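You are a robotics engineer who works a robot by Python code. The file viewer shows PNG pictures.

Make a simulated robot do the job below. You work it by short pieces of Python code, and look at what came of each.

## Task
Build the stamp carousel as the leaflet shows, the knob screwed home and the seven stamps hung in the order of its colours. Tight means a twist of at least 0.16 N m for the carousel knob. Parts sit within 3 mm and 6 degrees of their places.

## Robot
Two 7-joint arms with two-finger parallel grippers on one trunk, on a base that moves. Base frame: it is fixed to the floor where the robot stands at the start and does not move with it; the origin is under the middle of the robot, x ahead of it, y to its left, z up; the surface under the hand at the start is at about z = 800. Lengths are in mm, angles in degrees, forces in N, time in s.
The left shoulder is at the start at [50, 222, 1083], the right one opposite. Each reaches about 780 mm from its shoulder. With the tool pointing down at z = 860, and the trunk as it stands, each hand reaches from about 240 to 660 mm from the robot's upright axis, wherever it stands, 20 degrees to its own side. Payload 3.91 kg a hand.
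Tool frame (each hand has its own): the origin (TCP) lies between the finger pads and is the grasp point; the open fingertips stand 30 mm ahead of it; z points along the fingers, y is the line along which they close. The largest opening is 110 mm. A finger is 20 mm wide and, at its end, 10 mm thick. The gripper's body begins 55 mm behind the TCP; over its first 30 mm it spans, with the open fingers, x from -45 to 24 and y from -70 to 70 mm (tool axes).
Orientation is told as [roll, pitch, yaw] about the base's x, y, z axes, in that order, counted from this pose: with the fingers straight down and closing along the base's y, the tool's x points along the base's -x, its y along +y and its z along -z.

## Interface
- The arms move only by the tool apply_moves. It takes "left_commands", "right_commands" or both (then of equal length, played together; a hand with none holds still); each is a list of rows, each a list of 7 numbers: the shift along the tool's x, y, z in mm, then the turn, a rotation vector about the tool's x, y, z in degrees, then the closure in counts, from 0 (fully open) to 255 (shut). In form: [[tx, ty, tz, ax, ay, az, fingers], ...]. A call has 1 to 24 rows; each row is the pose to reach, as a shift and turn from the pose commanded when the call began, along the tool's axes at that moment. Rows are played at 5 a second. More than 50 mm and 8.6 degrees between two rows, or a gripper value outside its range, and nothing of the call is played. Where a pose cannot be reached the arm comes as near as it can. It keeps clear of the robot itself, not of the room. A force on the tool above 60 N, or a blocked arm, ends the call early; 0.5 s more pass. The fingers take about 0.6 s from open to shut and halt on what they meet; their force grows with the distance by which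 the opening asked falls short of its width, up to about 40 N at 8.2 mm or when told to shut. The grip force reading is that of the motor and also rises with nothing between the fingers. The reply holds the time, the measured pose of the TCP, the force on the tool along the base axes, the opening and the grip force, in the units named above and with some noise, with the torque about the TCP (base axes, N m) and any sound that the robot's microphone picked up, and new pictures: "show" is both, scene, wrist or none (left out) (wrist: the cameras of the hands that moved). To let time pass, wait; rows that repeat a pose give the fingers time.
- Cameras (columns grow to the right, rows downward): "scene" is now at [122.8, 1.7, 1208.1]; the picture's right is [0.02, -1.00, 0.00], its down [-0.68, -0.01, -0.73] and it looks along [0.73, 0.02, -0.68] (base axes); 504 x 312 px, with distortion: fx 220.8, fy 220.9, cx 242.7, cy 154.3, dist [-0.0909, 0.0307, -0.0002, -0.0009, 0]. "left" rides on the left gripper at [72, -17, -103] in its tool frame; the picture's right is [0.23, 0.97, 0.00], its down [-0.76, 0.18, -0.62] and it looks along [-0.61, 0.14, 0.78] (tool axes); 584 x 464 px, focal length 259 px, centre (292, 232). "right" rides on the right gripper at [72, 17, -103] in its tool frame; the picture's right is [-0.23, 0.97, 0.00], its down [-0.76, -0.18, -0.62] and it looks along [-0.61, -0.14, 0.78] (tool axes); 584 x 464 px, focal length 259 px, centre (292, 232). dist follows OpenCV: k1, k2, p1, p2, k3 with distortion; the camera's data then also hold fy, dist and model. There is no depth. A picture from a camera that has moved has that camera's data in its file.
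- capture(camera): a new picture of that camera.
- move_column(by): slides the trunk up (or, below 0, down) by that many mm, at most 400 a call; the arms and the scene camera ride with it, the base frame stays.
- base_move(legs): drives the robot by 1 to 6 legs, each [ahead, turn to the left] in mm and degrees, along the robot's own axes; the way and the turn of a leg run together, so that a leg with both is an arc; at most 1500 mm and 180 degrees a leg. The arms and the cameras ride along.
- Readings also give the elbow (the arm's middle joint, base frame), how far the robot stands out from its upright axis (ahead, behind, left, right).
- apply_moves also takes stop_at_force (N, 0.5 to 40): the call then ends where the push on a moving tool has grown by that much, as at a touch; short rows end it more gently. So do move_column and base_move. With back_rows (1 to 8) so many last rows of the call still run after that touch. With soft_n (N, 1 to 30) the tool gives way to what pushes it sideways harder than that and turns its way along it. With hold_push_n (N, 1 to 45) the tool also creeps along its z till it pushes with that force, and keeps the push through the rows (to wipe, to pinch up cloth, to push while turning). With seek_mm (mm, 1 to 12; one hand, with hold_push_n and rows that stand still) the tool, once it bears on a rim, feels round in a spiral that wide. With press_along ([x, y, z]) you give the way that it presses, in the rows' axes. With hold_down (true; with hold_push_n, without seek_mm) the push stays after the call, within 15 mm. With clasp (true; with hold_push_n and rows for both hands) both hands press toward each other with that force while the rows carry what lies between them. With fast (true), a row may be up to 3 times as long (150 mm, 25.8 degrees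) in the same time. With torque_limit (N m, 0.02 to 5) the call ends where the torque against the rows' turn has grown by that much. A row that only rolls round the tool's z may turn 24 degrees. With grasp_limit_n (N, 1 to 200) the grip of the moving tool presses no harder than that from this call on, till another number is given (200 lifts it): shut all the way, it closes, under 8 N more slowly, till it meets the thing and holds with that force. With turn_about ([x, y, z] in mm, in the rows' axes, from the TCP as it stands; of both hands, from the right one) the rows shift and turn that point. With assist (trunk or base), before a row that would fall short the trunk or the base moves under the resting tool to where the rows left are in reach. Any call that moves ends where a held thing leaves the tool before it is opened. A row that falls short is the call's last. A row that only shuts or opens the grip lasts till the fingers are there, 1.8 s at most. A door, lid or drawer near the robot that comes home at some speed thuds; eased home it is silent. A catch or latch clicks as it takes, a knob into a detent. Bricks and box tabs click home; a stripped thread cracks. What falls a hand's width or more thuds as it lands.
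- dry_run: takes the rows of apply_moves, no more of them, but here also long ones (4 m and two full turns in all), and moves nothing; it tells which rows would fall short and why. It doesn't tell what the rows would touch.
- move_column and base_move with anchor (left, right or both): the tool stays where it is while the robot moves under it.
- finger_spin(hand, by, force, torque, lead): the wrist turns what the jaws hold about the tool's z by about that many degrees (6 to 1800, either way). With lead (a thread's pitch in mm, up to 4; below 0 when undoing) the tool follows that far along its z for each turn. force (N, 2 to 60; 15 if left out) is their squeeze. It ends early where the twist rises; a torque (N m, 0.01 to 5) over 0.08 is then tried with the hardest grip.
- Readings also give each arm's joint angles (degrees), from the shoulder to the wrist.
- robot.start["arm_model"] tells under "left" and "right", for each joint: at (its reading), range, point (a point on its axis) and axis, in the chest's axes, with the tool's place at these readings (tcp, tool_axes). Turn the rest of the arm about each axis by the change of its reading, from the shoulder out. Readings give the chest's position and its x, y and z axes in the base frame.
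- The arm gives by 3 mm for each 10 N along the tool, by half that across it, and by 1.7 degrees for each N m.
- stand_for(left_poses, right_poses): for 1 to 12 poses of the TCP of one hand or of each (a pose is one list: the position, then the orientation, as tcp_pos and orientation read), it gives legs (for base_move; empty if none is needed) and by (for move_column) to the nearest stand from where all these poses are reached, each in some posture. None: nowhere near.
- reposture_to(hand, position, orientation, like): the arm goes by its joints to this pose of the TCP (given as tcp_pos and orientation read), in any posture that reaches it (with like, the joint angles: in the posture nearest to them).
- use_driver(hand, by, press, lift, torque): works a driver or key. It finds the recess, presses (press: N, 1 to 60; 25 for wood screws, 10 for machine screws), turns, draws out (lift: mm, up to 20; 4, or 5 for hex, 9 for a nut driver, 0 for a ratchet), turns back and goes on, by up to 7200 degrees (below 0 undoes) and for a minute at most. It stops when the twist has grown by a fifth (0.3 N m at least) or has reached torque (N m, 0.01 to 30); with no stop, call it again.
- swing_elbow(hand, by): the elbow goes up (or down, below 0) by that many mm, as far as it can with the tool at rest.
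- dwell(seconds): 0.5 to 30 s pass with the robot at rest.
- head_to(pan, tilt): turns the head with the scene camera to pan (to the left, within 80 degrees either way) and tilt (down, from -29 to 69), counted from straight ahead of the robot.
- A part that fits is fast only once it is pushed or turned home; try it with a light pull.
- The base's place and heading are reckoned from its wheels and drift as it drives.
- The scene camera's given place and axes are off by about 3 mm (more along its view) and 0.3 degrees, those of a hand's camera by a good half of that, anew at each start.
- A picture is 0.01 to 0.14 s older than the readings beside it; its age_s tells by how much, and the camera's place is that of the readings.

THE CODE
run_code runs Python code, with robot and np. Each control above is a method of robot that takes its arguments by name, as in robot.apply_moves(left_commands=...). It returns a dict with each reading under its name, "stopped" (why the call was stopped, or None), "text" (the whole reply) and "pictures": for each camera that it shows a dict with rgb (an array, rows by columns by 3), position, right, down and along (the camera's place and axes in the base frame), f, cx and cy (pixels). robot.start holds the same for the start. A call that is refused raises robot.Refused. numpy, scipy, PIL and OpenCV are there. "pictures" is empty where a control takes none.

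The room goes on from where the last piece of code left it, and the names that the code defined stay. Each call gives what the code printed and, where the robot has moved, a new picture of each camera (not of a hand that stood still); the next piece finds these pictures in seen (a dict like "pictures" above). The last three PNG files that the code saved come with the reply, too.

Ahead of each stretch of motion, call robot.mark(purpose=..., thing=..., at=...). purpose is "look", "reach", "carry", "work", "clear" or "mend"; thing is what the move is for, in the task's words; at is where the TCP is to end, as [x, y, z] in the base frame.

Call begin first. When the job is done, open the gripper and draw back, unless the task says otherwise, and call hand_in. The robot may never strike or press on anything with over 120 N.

Request:
begin()

```text
The code runs in /workdir/runs/start0.
time: 0.0
left_tcp_pos: [393.4, 88.4, 1090.0]
left_orientation: [-0.1, 0.0, 0.1]
left_wrist_force: [0.2, -0.1, -0.2]
left_moment: [0.01, -0.02, 0.01]
left_gripper_width: 110.0
left_grasp_force: 0.0
left_joint angles: [123.3, 28.7, -94.5, 96.9, 120.5, -97.9, 69.3]
left_elbow: [276.4, 347.2, 1232.5]
right_tcp_pos: [359.7, -183.6, 1068.6]
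right_orientation: [0.0, 0.0, 0.0]
right_wrist_force: [-0.3, 0.0, 0.5]
right_moment: [0.0, -0.02, 0.0]
right_gripper_width: 110.1
right_grasp_force: 0.0
right_joint angles: [100.1, 46.1, -66.2, 112.7, -69.9, 115.2, -107.3]
right_elbow: [263.3, -425.0, 1130.0]
trunk travel left (down, up): [-325.0, 157.0]
robot x, y, heading: [-0.5, -0.8, 0.0]
stands out: [439.0, 293.0, 408.0, 492.0]
chest position: [0.3, -0.3, 1083.6]
chest axes: [[1.0, 0.0, 0.0], [0.0, 1.0, 0.0], [0.0, 0.0, 1.0]]
head pan, tilt: [1.2, 43.2]
at 0 s; pictures: scene, right, left
```

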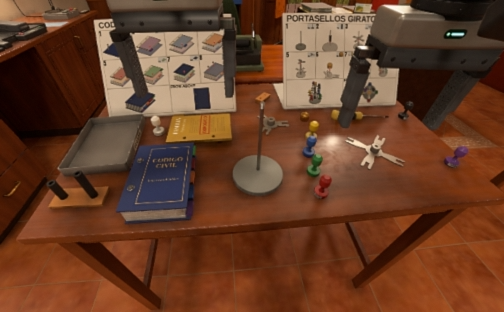

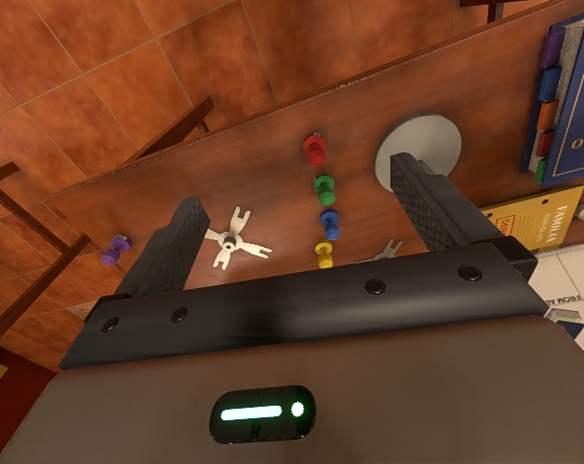

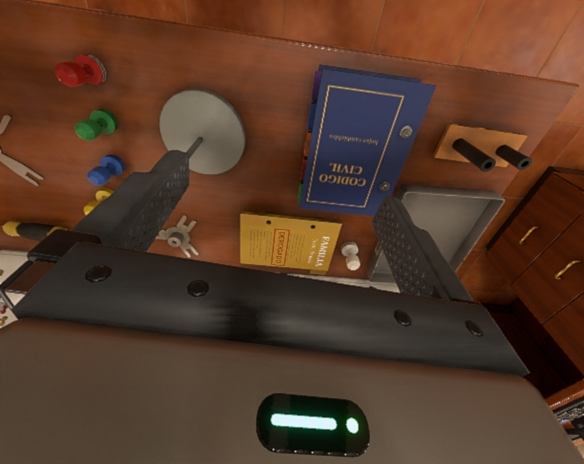

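```python
import cv2, os
from PIL import Image
print(robot.start.keys())
for k,v in robot.start['pictures'].items():
    print(k, {a:b for a,b in v.items() if a!='rgb'})
def save(p,name,crop=None,s=3):
    im = p['rgb'] if isinstance(p,dict) else p
    if crop: im=im[crop[1]:crop[3],crop[0]:crop[2]]
    im=cv2.resize(im,None,fx=s,fy=s,interpolation=cv2.INTER_CUBIC)
    Image.fromarray(im).save(name)
P0=robot.start['pictures']
save(P0['scene'],'s0.png',s=3)
save(P0['scene'],'s0b.png',crop=(270,0,420,120),s=8)
print(robot.start['arm_model'])
print([m for m in dir(robot) if not m.startswith('_')])
```

```text
dict_keys(['stopped', 'text', 'time', 'left_tcp_pos', 'left_orientation', 'left_wrist_force', 'left_moment', 'left_gripper_width', 'left_grasp_force', 'left_joint angles', 'left_elbow', 'right_tcp_pos', 'right_orientation', 'right_wrist_force', 'right_moment', 'right_gripper_width', 'right_grasp_force', 'right_joint angles', 'right_elbow', 'trunk travel left (down, up)', 'robot x, y, heading', 'stands out', 'chest position', 'chest axes', 'head pan, tilt', 'pictures', 'arm_model'])
scene {'position': array([ 122.8,    1.7, 1208.1]), 'right': array([ 0.0207, -0.9998,  0.    ]), 'down': array([-0.6842, -0.0142, -0.7292]), 'along': array([ 0.729 ,  0.0151, -0.6843]), 'f': 220.8, 'cx': 242.7, 'cy': 154.3, 'fy': 220.9, 'dist': array([-0.0909,  0.0307, -0.0002, -0.0009,  0.    ]), 'model': 'radial', 'age_s': 0.02}
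right {'position': array([ 288.5, -166.5, 1173.1]), 'right': array([0.226 , 0.9741, 0.003 ]), 'down': array([ 0.7603, -0.1783,  0.6246]), 'along': array([ 0.609 , -0.1389, -0.781 ]), 'f': 258.8, 'cx': 292.0, 'cy': 232.0, 'age_s': 0.025}
left {'position': array([ 321.7,   70.2, 1193.5]), 'right': array([-2.274e-01,  9.738e-01, -1.000e-04]), 'down': array([0.7624, 0.1781, 0.6222]), 'along': array([ 0.6059,  0.1415, -0.7829]), 'f': 258.8, 'cx': 292.0, 'cy': 232.0, 'age_s': 0.039}
{'left': {'at': [123.32, 28.67, -94.53, 96.95, 120.46, -97.86, 69.25], 'range': [[-66.0, 170.0], [-23.0, 147.0], [-147.0, 147.0], [2.0, 144.0], [-164.0, 164.0], [-115.0, 115.0], [-172.0, 172.0]], 'point': [[50.0, 157.8, 0.0], [50.0, 222.2, 0.0], [115.5, 265.1, 43.0], [277.1, 347.5, 147.4], [325.1, 269.6, 170.0], [393.8, 88.2, 196.8], [393.8, 88.2, 141.8]], 'axis': [[0.0, -1.0, 0.0], [-0.5492, 0.0, 0.8357], [-0.7332, -0.4797, -0.4819], [0.5159, 0.0693, -0.8539], [-0.3511, 0.9263, -0.1369], [-0.9351, -0.3544, 0.0], [0.0, 0.0001, 1.0]], 'slides': [False, False, False, False, False, False, False], 'tcp': [393.8, 88.1, 6.8], 'tool_axes': [[-1.0, -0.0002, 0.0], [-0.0002, 1.0, -0.0001], [0.0, -0.0001, -1.0]]}, 'right': {'at': [100.13, 46.11, -66.22, 112.74, -69.92, 115.16, -107.35], 'range': [[-66.0, 170.0], [-23.0, 147.0], [-147.0, 147.0], [2.0, 144.0], [-164.0, 164.0], [-115.0, 115.0], [-172.0, 172.0]], 'point': [[50.0, -157.8, 0.0], [50.0, -222.2, 0.0], [110.9, -286.6, 10.9], [264.7, -424.0, 46.6], [306.6, -352.8, 92.0], [359.4, -183.7, 175.4], [359.4, -183.6, 120.4]], 'axis': [[0.0, -1.0, 0.0], [0.1759, 0.0, -0.9844], [0.6825, -0.7207, 0.122], [-0.447, -0.2796, 0.8497], [0.2695, 0.8637, 0.426], [-0.9546, 0.298, -0.0001], [0.0003, 0.0008, -1.0]], 'slides': [False, False, False, False, False, False, False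], 'tcp': [359.4, -183.5, -14.6], 'tool_axes': [[-1.0, -0.0002, -0.0003], [-0.0002, 1.0, 0.0008], [0.0003, 0.0008, -1.0]]}}
['Refused', 'start']
at 0 s; pictures: s0.png, s0b.png
```

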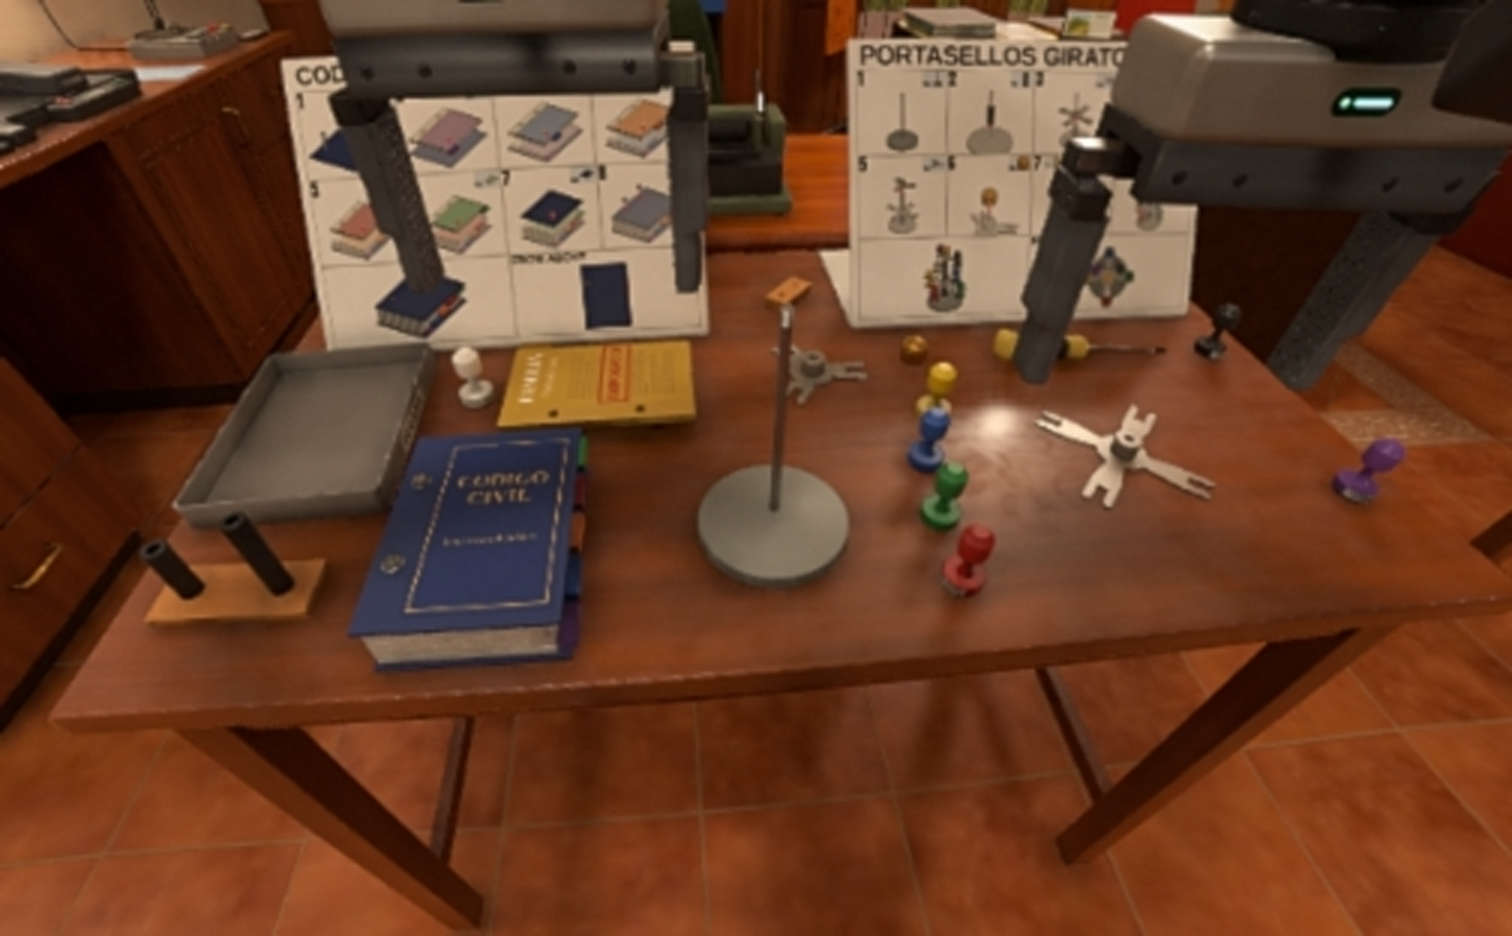

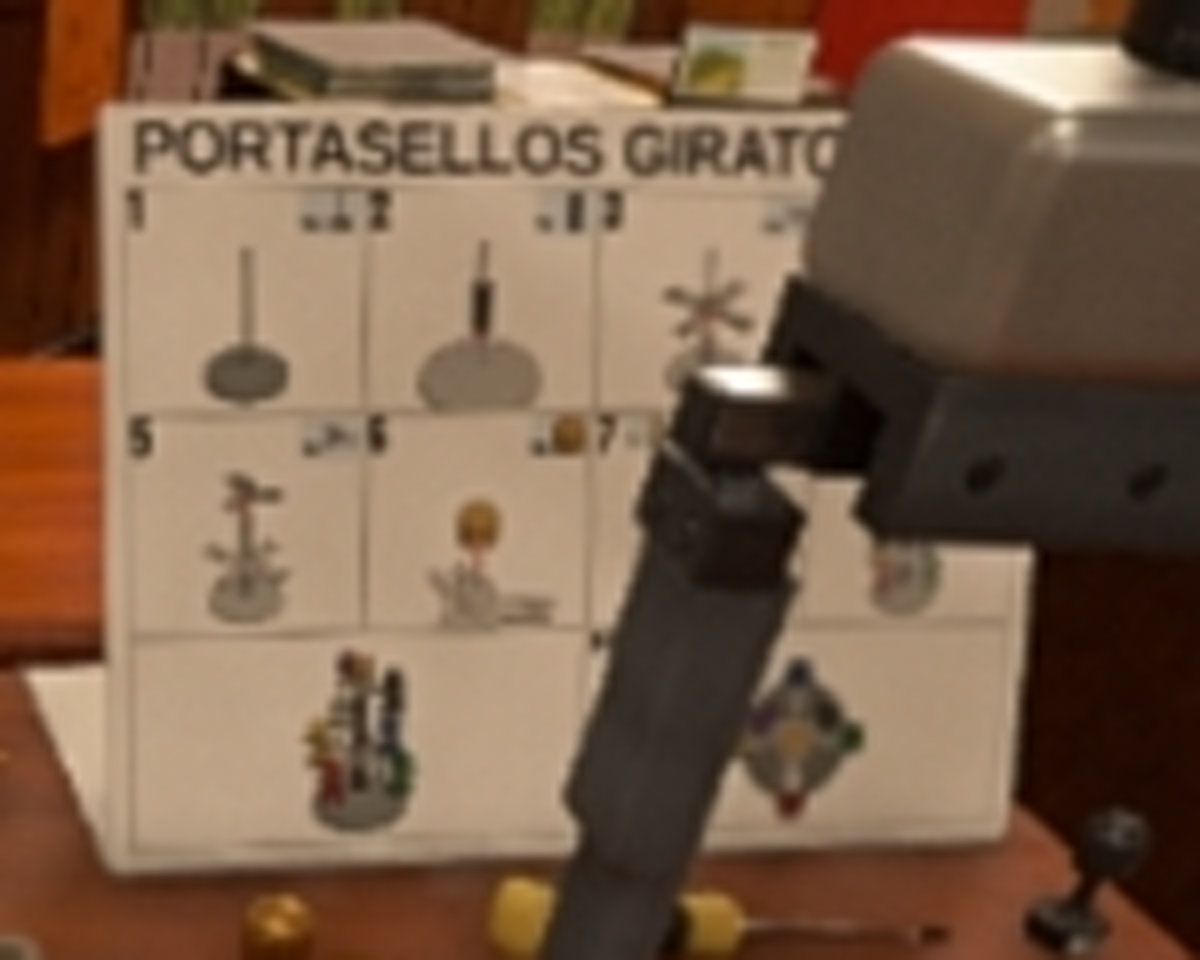

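```python
from scipy.spatial.transform import Rotation as Rot
def ray(p,u,v):
    if 'dist' in p:
        K=np.array([[p['f'],0,p['cx']],[0,p.get('fy',p['f']),p['cy']],[0,0,1]])
        x,y=cv2.undistortPointsIter(np.array([[[u,v]]],float),K,np.array(p['dist']),None,None,(3,100,1e-9))[0,0]
    else:
        x=(u-p['cx'])/p['f']; y=(v-p['cy'])/p['f']
    d=np.array(p['along'])+x*np.array(p['right'])+y*np.array(p['down'])
    return np.array(p['position'],float), d/np.linalg.norm(d)
def onz(p,u,v,z):
    o,d=ray(p,u,v); return o+d*(z-o[2])/d[2]
def proj(p,X):
    X=np.atleast_2d(np.array(X,float))-np.array(p['position'])
    c=np.stack([X@np.array(p['right']),X@np.array(p['down']),X@np.array(p['along'])],1)
    x=c[:,0]/c[:,2]; y=c[:,1]/c[:,2]
    if 'dist' in p:
        k1,k2,p1,p2,k3=p['dist']; r2=x*x+y*y; g=1+k1*r2+k2*r2**2+k3*r2**3
        x,y=x*g+2*p1*x*y+p2*(r2+2*x*x), y*g+p1*(r2+2*y*y)+2*p2*x*y
    return np.stack([p['f']*x+p['cx'],p.get('fy',p['f'])*y+p['cy']],1)
def tri(*obs):
    A=np.zeros((3,3));b=np.zeros(3);rs=[]
    for p,u,v in obs:
        o,d=ray(p,u,v);M=np.eye(3)-np.outer(d,d);A+=M;b+=M@o;rs.append((o,M))
    X=np.linalg.solve(A,b)
    return X,[float(np.round(np.linalg.norm(M@(X-o)),1)) for o,M in rs]
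np.set_printoptions(precision=1,suppress=True)
def view(p,name,crop=None,s=4,step=10,pts=None,gamma=1.0):
    im=p['rgb'] if isinstance(p,dict) else p
    if crop is None: crop=(0,0,im.shape[1],im.shape[0])
    x0,y0,x1,y1=[int(c) for c in crop]
    x0=max(x0,0);y0=max(y0,0)
    im=im[y0:y1,x0:x1]
    if gamma!=1: im=(255*(im/255.)**gamma).astype(np.uint8)
    im=cv2.resize(im,None,fx=s,fy=s,interpolation=cv2.INTER_CUBIC).copy()
    if step:
        for x in range((x0+step-1)//step*step,x1,step):
            X=int((x-x0+.5)*s); cv2.line(im,(X,0),(X,8),(0,255,255),1); cv2.putText(im,str(x),(X-12,20),0,0.4,(0,255,255),1)
        for y in range((y0+step-1)//step*step,y1,step):
            Y=int((y-y0+.5)*s); cv2.line(im,(0,Y),(8,Y),(0,255,255),1); cv2.putText(im,str(y),(10,Y+4),0,0.4,(0,255,255),1)
    if pts is not None:
        for u,v in pts:
            if np.isfinite(u) and abs(u)<5000 and abs(v)<5000: cv2.circle(im,(int((u-x0+.5)*s),int((v-y0+.5)*s)),1,(0,255,0),-1)
    Image.fromarray(im).save(name)
S=P0['scene']
for n,(u,v),z in [('base',(774,523),810),('red',(964,578),805),('green',(941,513),805),('blue',(926,458),805),('yellow',(934,408),805),('purple',(1357,487),805),('black',(1211,349),805),('white',(475,394),805),('knob',(913,350),810),('sp4',(1124,455),803),('sp3',(812,372),803),('tubeS',(190,590),812),('tubeL',(282,585),812),('leafL',(853,326),800),('leafR',(1188,314),800),('tabFL',(55,718),800),('tabFR',(1500,596),800)]:
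    print(n,onz(S,(u+.5)/3-.5,(v+.5)/3-.5,z))
view(P0['left'],'l0.png',crop=(0,30,584,300),s=3,step=20)
view(P0['right'],'r0.png',crop=(60,90,500,290),s=4,step=20)
```

```text
base [478.3 -27.  810. ]
red [ 429.2 -170.8  805. ]
green [ 496.2 -167.   805. ]
blue [ 563.7 -167.6  805. ]
yellow [ 637.  -190.1  805. ]
purple [ 533.1 -563.4  805. ]
black [ 757.5 -542.4  805. ]
white [650.7 271.  805. ]
knob [ 732.1 -186.   810. ]
sp4 [ 574.1 -359.   803. ]
sp3 [697.5 -73.7 803. ]
tubeS [396.6 415.9 812. ]
tubeL [404.1 345.2 812. ]
leafL [ 795.7 -129.1  800. ]
leafR [ 844.9 -561.4  800. ]
tabFL [299.4 456.5 800. ]
tabFR [ 418. -600.  800.]
at 0 s; pictures: l0.png, r0.png
```

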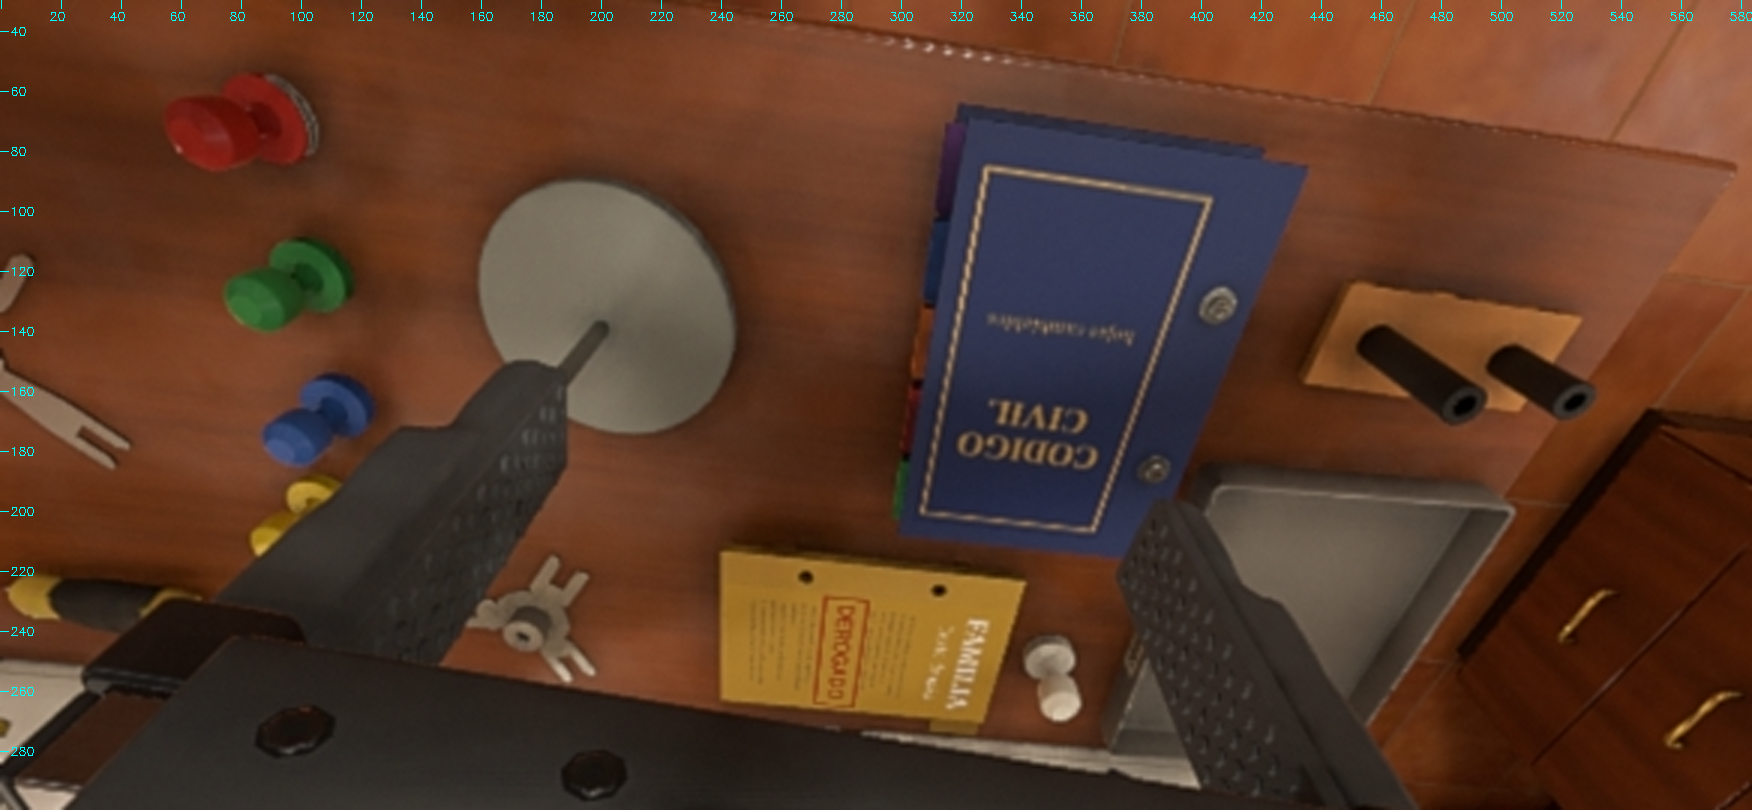

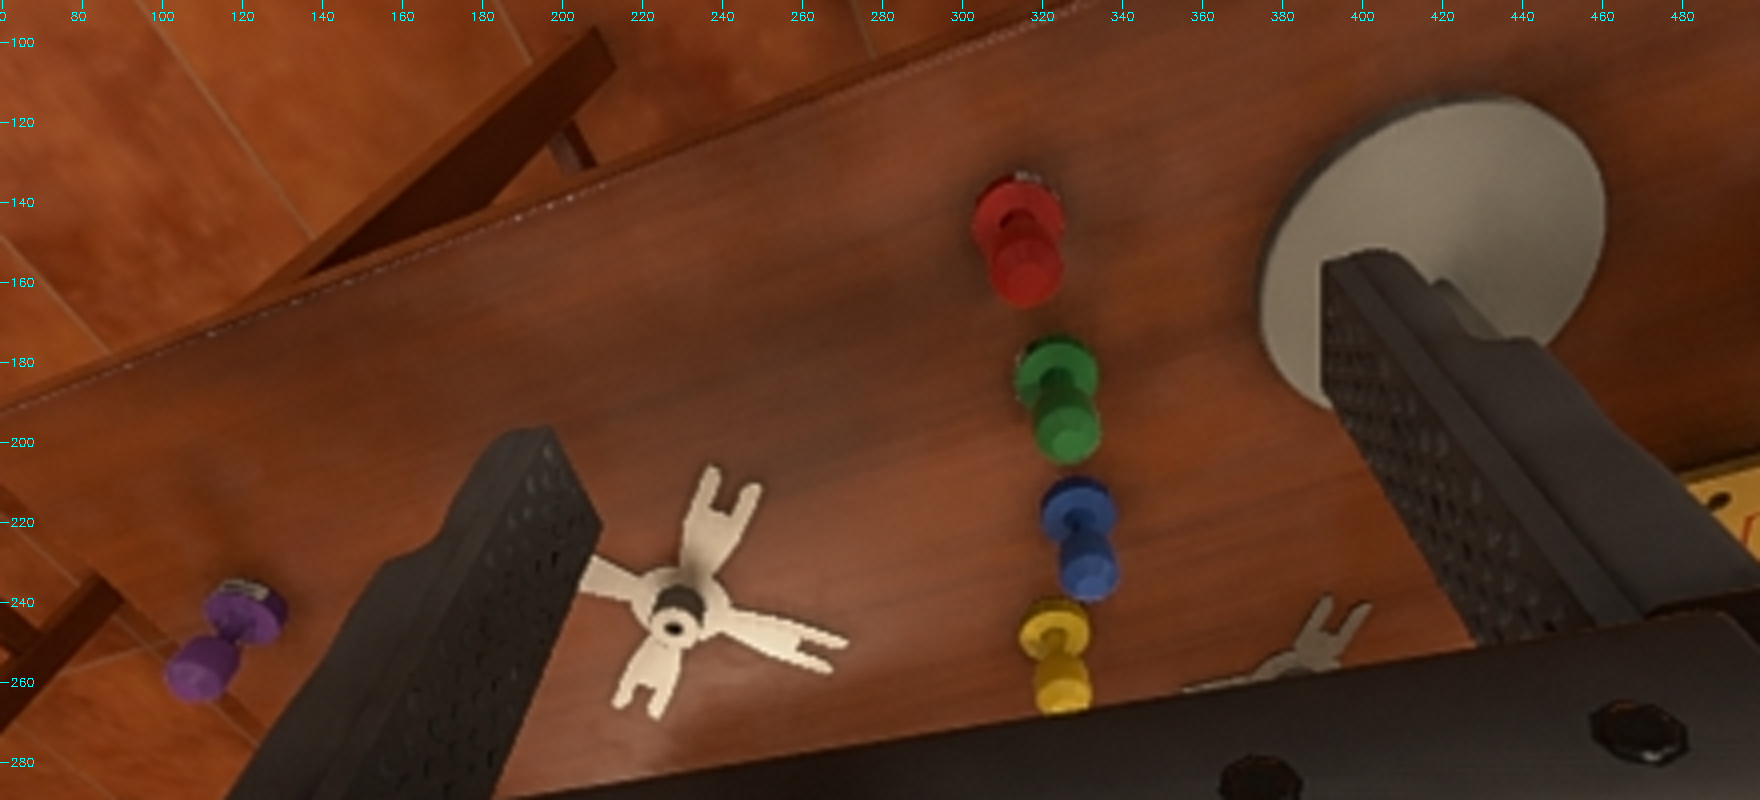

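```python
from scipy.spatial.transform import Slerp
from scipy.interpolate import PchipInterpolator, CubicSpline
R0=np.diag([-1.,1,-1])
def RPY(r,p,y): return Rot.from_euler('xyz',[r,p,y],degrees=True).as_matrix()@R0
def toRPY(R): return Rot.from_matrix(R@R0).as_euler('xyz',degrees=True)
last=dict(robot.start)
CMD={h:[np.array(last[h+'_tcp_pos'],float),RPY(*last[h+'_orientation']),0] for h in ('left','right')}
def meas(h,r=None):
    r=r or last
    return np.array(r[h+'_tcp_pos'],float),RPY(*r[h+'_orientation'])
def sync(h):
    CMD[h][0],CMD[h][1]=meas(h)
def W(w): return float(np.clip(255*(1-w/110.),0,255))
def path(h,wps,n=None,vmax=40.,wmax=7.5,rnd=25.,start=None):
    """wps: list of (pos,R or None,closure or None). Rounded polyline, eased timing."""
    st=start or CMD[h]
    P=[st[0]];Rs=[st[1]];G=[st[2]]
    for w in wps:
        P.append(np.array(w[0],float)); Rs.append(w[1] if len(w)>1 and w[1] is not None else Rs[-1]); G.append(w[2] if len(w)>2 and w[2] is not None else G[-1])
    P=np.array(P);RR=Rot.from_matrix(Rs)
    d=np.linalg.norm(np.diff(P,axis=0),axis=1); a=np.degrees((RR[:-1].inv()*RR[1:]).magnitude())
    c=np.maximum(np.maximum(d/vmax,a/wmax),1e-3); s=np.r_[0,np.cumsum(c)]
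    T=s[-1]
    if n is None: n=int(np.ceil(T+1.6))
    # trapezoid easing
    ta=min(1.5,n/2.); t=np.arange(1,n+1,dtype=float); v=T/(n-ta)
    u=np.where(t<ta,.5*v*t*t/ta,np.where(t>n-ta,T-.5*v*(n-t)**2/ta,v*(t-ta/2)))
    u=np.clip(u,0,T)
    sl=Slerp(s,RR); out=[]
    for ui in u:
        hw=min(rnd/vmax,ui,T-ui)
        us=np.clip(ui+hw*np.linspace(-1,1,9),0,T)
        p=np.array([np.interp(us,s,P[:,k]).mean() for k in range(3)])
        out.append((p,sl(ui).as_matrix(),float(np.interp(ui,s,G))))
    return out
def rows(h,pl,start=None):
    p0,Rr,_=start or CMD[h]
    return [list(map(float,np.r_[Rr.T@(p-p0),Rot.from_matrix(Rr.T@R).as_rotvec(degrees=True),g])) for p,R,g in pl]
def brief(r,hs=('left','right')):
    print('t',r.get('time'),'stopped:',r.get('stopped'))
    for h in hs:
        print(' ',h,r[h+'_tcp_pos'],r[h+'_orientation'],'F',r[h+'_wrist_force'],'M',r[h+'_moment'],'w',r[h+'_gripper_width'],'gf',r[h+'_grasp_force'],'q',r[h+'_joint angles'])
    known=set(robot.start.keys())
    for k in r:
        if k not in known: print('  ',k,':',r[k])
def play(left=None,right=None,quiet=False,**kw):
    global last
    pls={h:p for h,p in (('left',left),('right',right)) if p}
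    n=max(len(p) for p in pls.values())
    for h in pls: pls[h]=list(pls[h])+[pls[h][-1]]*(n-len(pls[h]))
    for i in range(0,n,24):
        args={h+'_commands':rows(h,p[i:i+24]) for h,p in pls.items()}
        r=robot.apply_moves(**args,**kw); last=r
        for h,p in pls.items():
            e=p[i:i+24][-1]; CMD[h]=[e[0].copy(),e[1].copy(),e[2]]
            mp,mR=meas(h)
            if r['stopped'] or np.linalg.norm(mp-e[0])>4: 
                print('resync',h,mp-e[0]); sync(h)
        if r['stopped']: break
    if not quiet: brief(r,tuple(pls))
    return r
def dry(left=None,right=None):
    args={}
    n=max(len(p) for p in (left,right) if p)
    for h,p in (('left',left),('right',right)):
        if p:
            p=list(p)+[p[-1]]*(n-len(p))
            if n>24: p=[p[int(round(i))] for i in np.linspace(0,n-1,24)]
            args[h+'_commands']=rows(h,p)
    r=robot.dry_run(**args); print(r['text']); return r
L=P0['left'];Rr=P0['right']
f3=lambda u,v:((u+.5)/3-.5,(v+.5)/3-.5)
fl=lambda u,v:((u+.5)/3-.5,(v+.5)/3-.5+30)
fr=lambda u,v:((u+.5)/4-.5+60,(v+.5)/4-.5+90)
print('rodfoot',tri((S,*f3(775,507)),(L,*fl(601,328))))
print('redtop',tri((S,*f3(979,533)),(L,*fl(190,132)),(Rr,*fr(1026,272))))
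print('greentop',tri((S,*f3(954,469)),(L,*fl(250,305)),(Rr,*fr(1068,436))))
print('tubeL top',tri((S,*f3(234,520)),(L,*fl(1464,405))))
print('tubeS top',tri((S,*f3(153,550)),(L,*fl(1574,401))))
print('sp4 top',tri((S,*f3(1128,440)),(Rr,*fr(674,628))))
print('sp3 top',tri((S,*f3(813,356)),(L,*fl(523,635))))
print('white top',tri((S,*f3(464,354)),(L,*fl(1060,703))))
o,d=ray(S,*f3(786,306));print('rodtop',o+d*(478-o[0])/d[0])
for uv in [(848,40),(853,326)]:
    o,d=ray(S,*f3(*uv));print(o+d*(-129-o[1])/d[1])
pl=path('right',[([650,-350,1030],RPY(0,-45,10))])
dry(right=pl)
print(robot.stand_for(right_poses=[[757,-542,860,0,0,0],[732,-186,830,0,0,0],[478,-27,1060,0,0,0]])['text'])
```

```text
rodfoot (array([467.1, -25.1, 840. ]), [1.0, 1.0])
redtop (array([ 419.4, -164.3,  866.2]), [1.4, 2.0, 1.3])
greentop (array([ 481.3, -160.1,  866.4]), [2.3, 2.5, 1.3])
tubeL top (array([396.4, 334.4, 893.8]), [0.4, 0.4])
tubeS top (array([390.4, 405.3, 866.8]), [1.0, 1.0])
sp4 top (array([ 558.9, -343.1,  834.5]), [0.0, 0.0])
sp3 top (array([658.9, -66.6, 847.3]), [2.0, 2.0])
white top (array([604.5, 244. , 884.5]), [1.7, 1.7])
rodtop [ 478.   -25.3 1005.8]
[1079.5 -129.  1046.6]
[ 795.  -129.   800.4]
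every row is in reach
legs: [[0.0, -45.0], [212.1, 0.0], [0.0, 75.0]]
by: 0.0
at 0 s; pictures: scene
```

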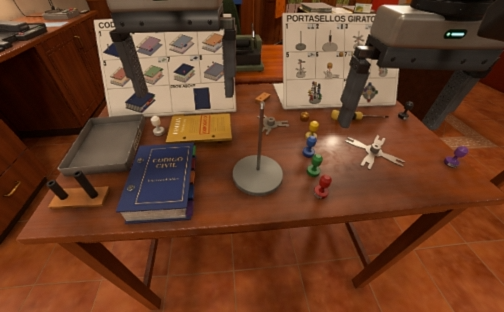

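```python
robot.mark(purpose='reach',thing='stamp carousel parts',at=[480,-184,1069])
r=robot.base_move(legs=[[120,0]]); last=r
print(r['text'])
sync('left');sync('right')
def cap(c,n=4):
    ps=[robot.capture(camera=c)['pictures'][c] for i in range(n)]
    p=dict(ps[-1]); p['rgb']=np.mean([q['rgb'].astype(float) for q in ps],0).round().astype(np.uint8)
    for k in ('position','right','down','along'): p[k]=np.mean([q[k] for q in ps],0)
    return p
P1={c:cap(c) for c in ('scene','left','right')}
view(P1['scene'],'s1.png',s=3,step=20)
```

```text
time: 1.5
left_tcp_pos: [510.9, 88.0, 1089.9]
left_orientation: [-0.1, 0.0, 0.1]
left_wrist_force: [-0.3, 0.1, 0.2]
left_moment: [0.01, -0.05, -0.01]
left_gripper_width: 110.0
left_grasp_force: 0.0
left_joint angles: [123.3, 28.7, -94.5, 97.0, 120.5, -97.9, 69.3]
left_elbow: [394.6, 348.8, 1230.3]
right_tcp_pos: [475.1, -181.7, 1068.5]
right_orientation: [0.0, 0.0, 0.1]
right_wrist_force: [0.1, 0.4, 0.1]
right_moment: [-0.03, 0.02, 0.02]
right_gripper_width: 110.1
right_grasp_force: 0.1
right_joint angles: [100.1, 46.1, -66.2, 112.7, -69.9, 115.2, -107.3]
right_elbow: [382.7, -425.6, 1128.8]
trunk travel left (down, up): [-325.0, 157.0]
robot x, y, heading: [115.7, 1.2, 0.3]
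stands out: [439.0, 293.0, 408.0, 492.0]
chest position: [115.2, 0.4, 1082.4]
chest axes: [[1.0, 0.0006, -0.0004], [-0.0006, 1.0, 0.0], [0.0004, 0.0, 1.0]]
head pan, tilt: [1.2, 43.2]
at 1 s; pictures: scene, right, left, s1.png
```

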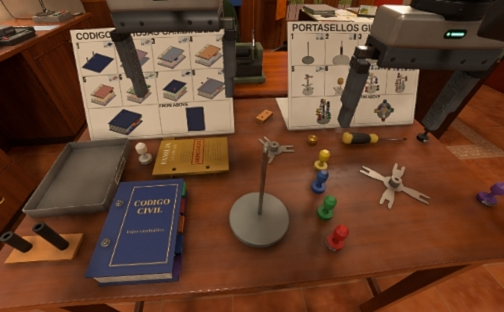

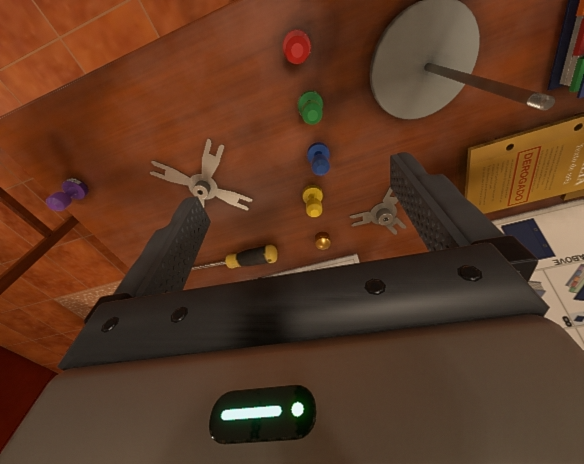

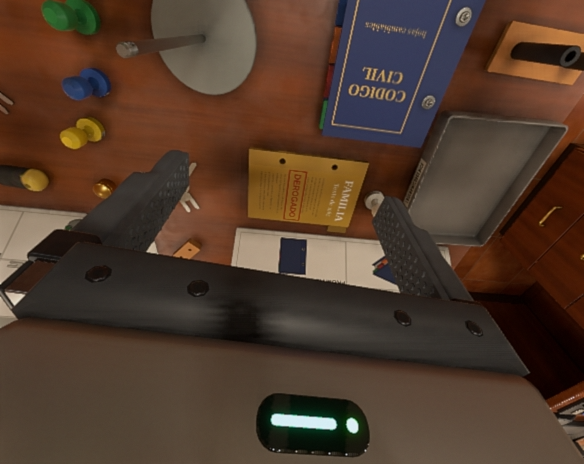

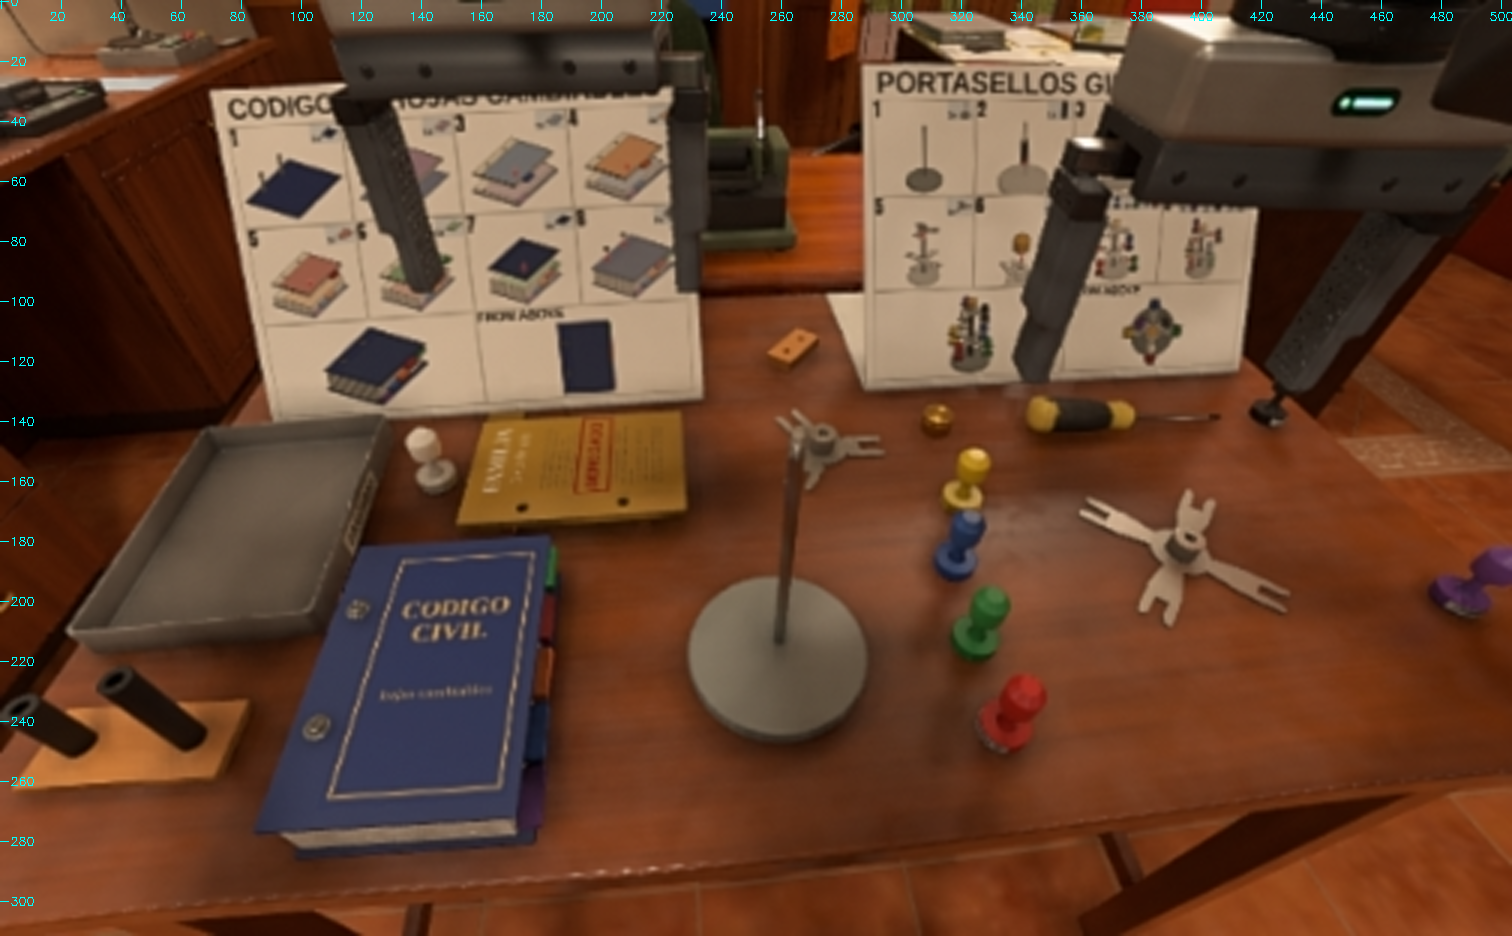

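```python
for i in range(5):
    r=robot.capture(camera='right'); print({k:r[k] for k in r if k in('left_tcp_pos','right_tcp_pos','robot x, y, heading','chest position','time')}, r['pictures']['right']['position'])
print(r['text'])
view(P1['right'],'a.png',crop=(360,0,584,250),s=5,step=10)
view(P1['left'],'b.png',crop=(30,0,270,210),s=6,step=10)
view(P1['right'],'c.png',crop=(130,20,350,270),s=5,step=10)
```

```text
{} [ 403.6 -167.1 1172.2]
{} [ 403.6 -167.1 1172.2]
{} [ 403.6 -167.1 1172.2]
{} [ 403.6 -167.1 1172.2]
{} [ 403.6 -167.1 1172.2]
taken
at 1 s; pictures: a.png, b.png, c.png
```

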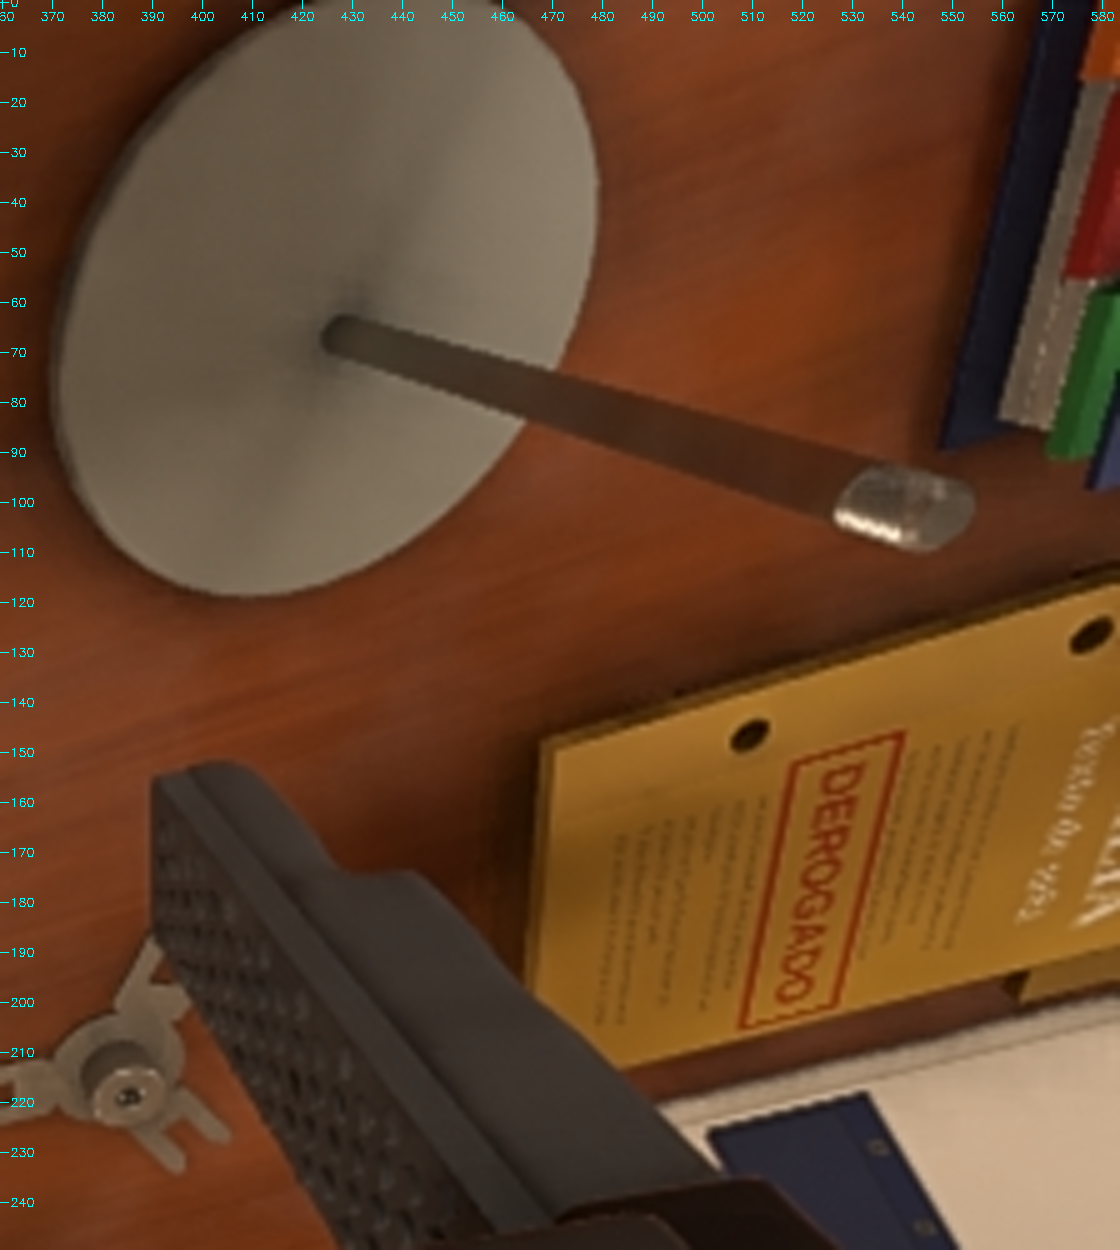

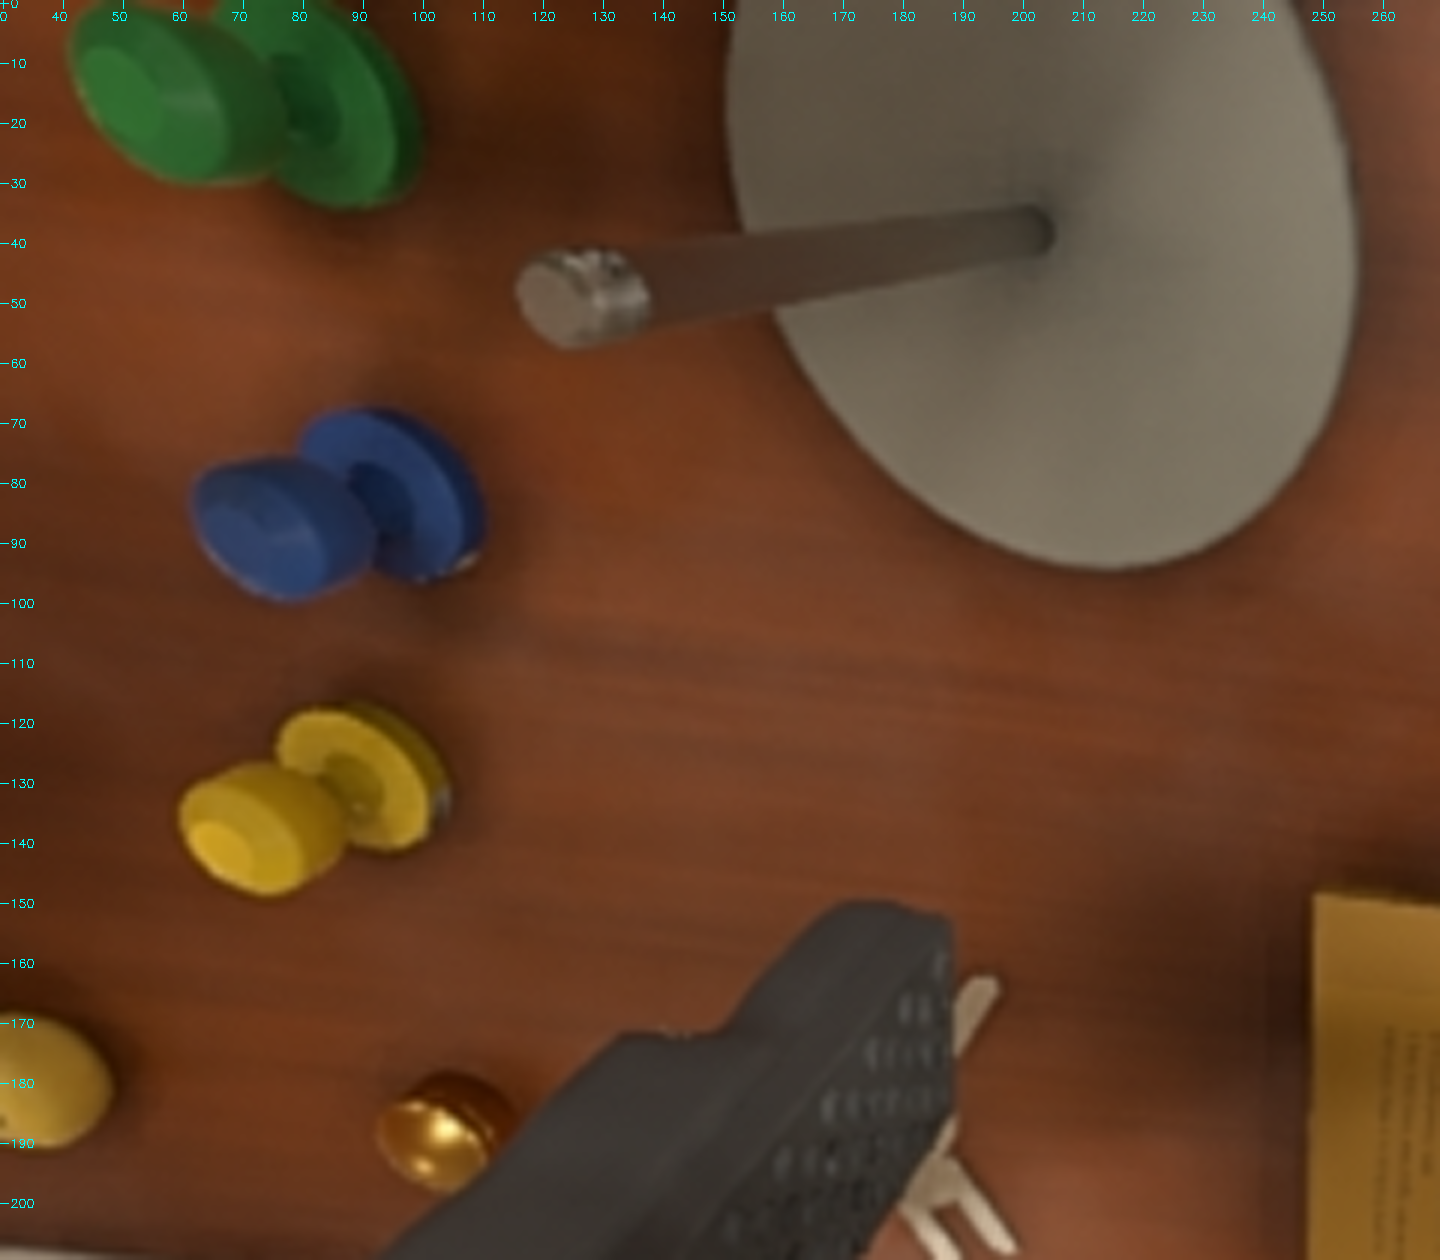

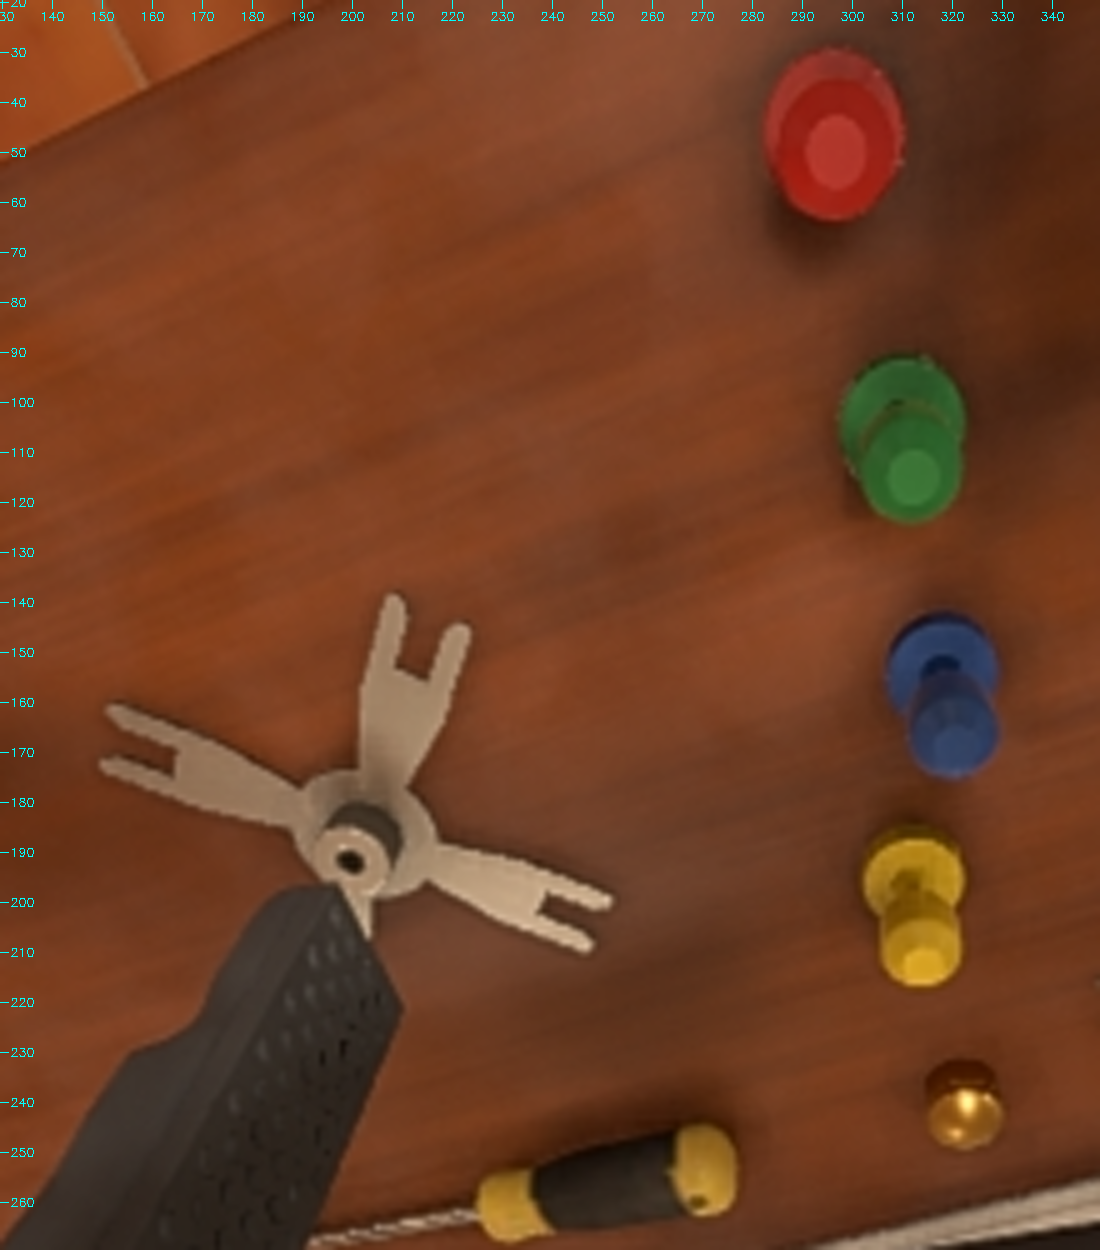

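```python
S1,L1,R1=P1['scene'],P1['left'],P1['right']
def fc(x0,y0,s): return lambda u,v:((u+.5)/s-.5+x0,(v+.5)/s-.5+y0)
fa=fc(360,0,5);fb=fc(30,0,6);fcc=fc(130,20,5)
print('rodtop',tri((L1,*fb(555,303)),(R1,*fa(936,516))))
print('rodfoot',tri((L1,*fb(1031,230)),(R1,*fa(343,336))))
print('rodfoot',tri((L1,*fb(1031,230)),(R1,*fa(343,336)),(S1,*f3(779,638))))
print('greentop',tri((L1,*fb(118,88)),(R1,*fcc(914,477))))
print('bluetop',tri((L1,*fb(235,540)),(R1,*fcc(955,744))))
print('yellowtop',tri((L1,*fb(218,848)),(R1,*fcc(923,964))))
print('redtop',tri((L,*fl(188,134)),(R1,*fcc(836,151))))
print('sp4top',tri((Rr,*fr(674,628)),(R1,*fcc(350,861)),(S1,*f3(1190,539))))
print('sp3top',tri((L,*fl(523,635)),(R1,*fa(129,1097)),(S1,*f3(824,432))))
print('leaf BL',tri((S,*f3(853,326)),(S1,*f3(865,389)),(R1,359,264)))
print('leaf TL',tri((S,*f3(848,40)),(S1,*f3(863,64))))
print('book hole',tri((L1,283,161),(R1,*fa(750,735))))
for p in (L1,R1): print(p['position'])
pl=path('right',[([745,-375,1050],RPY(0,-40,12))])
print(len(pl));dry(right=pl)
```

```text
rodtop (array([ 473.5,  -25.7, 1002.1]), [0.5, 0.5])
rodfoot (array([473.1, -25.3, 828.4]), [1.1, 1.1])
rodfoot (array([473.3, -25.5, 831.3]), [2.0, 1.1, 1.4])
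greentop (array([ 484.8, -162. ,  862.4]), [1.0, 1.0])
bluetop (array([ 552. , -163.4,  861.2]), [0.2, 0.2])
yellowtop (array([ 616.4, -183.2,  862.7]), [0.3, 0.3])
redtop (array([ 421.5, -166.9,  861.4]), [1.8, 1.8])
sp4top (array([ 561.6, -344.8,  832.5]), [0.9, 0.3, 0.6])
sp3top (array([679.6, -72.8, 829.1]), [3.4, 1.2, 3.9])
leaf BL (array([ 788.9, -124.7,  806.4]), [3.5, 5.1, 8.0])
leaf TL (array([ 929.7, -108.3, 1071.8]), [0.2, 0.2])
book hole (array([597.6,  95.1, 821.5]), [0.8, 0.8])
[ 438.3   72.5 1193.8]
[ 403.6 -167.1 1172.2]
10
right hand would fall short: row 9, 10 (row 9: joint 7 at its end (1 is at the shoulder); short by 7.0 mm and 1.0 degrees; another posture of the arm reaches the last pose; with assist the robot looks for a place from which the rows are in reach)
at 1 s; pictures: scene
```

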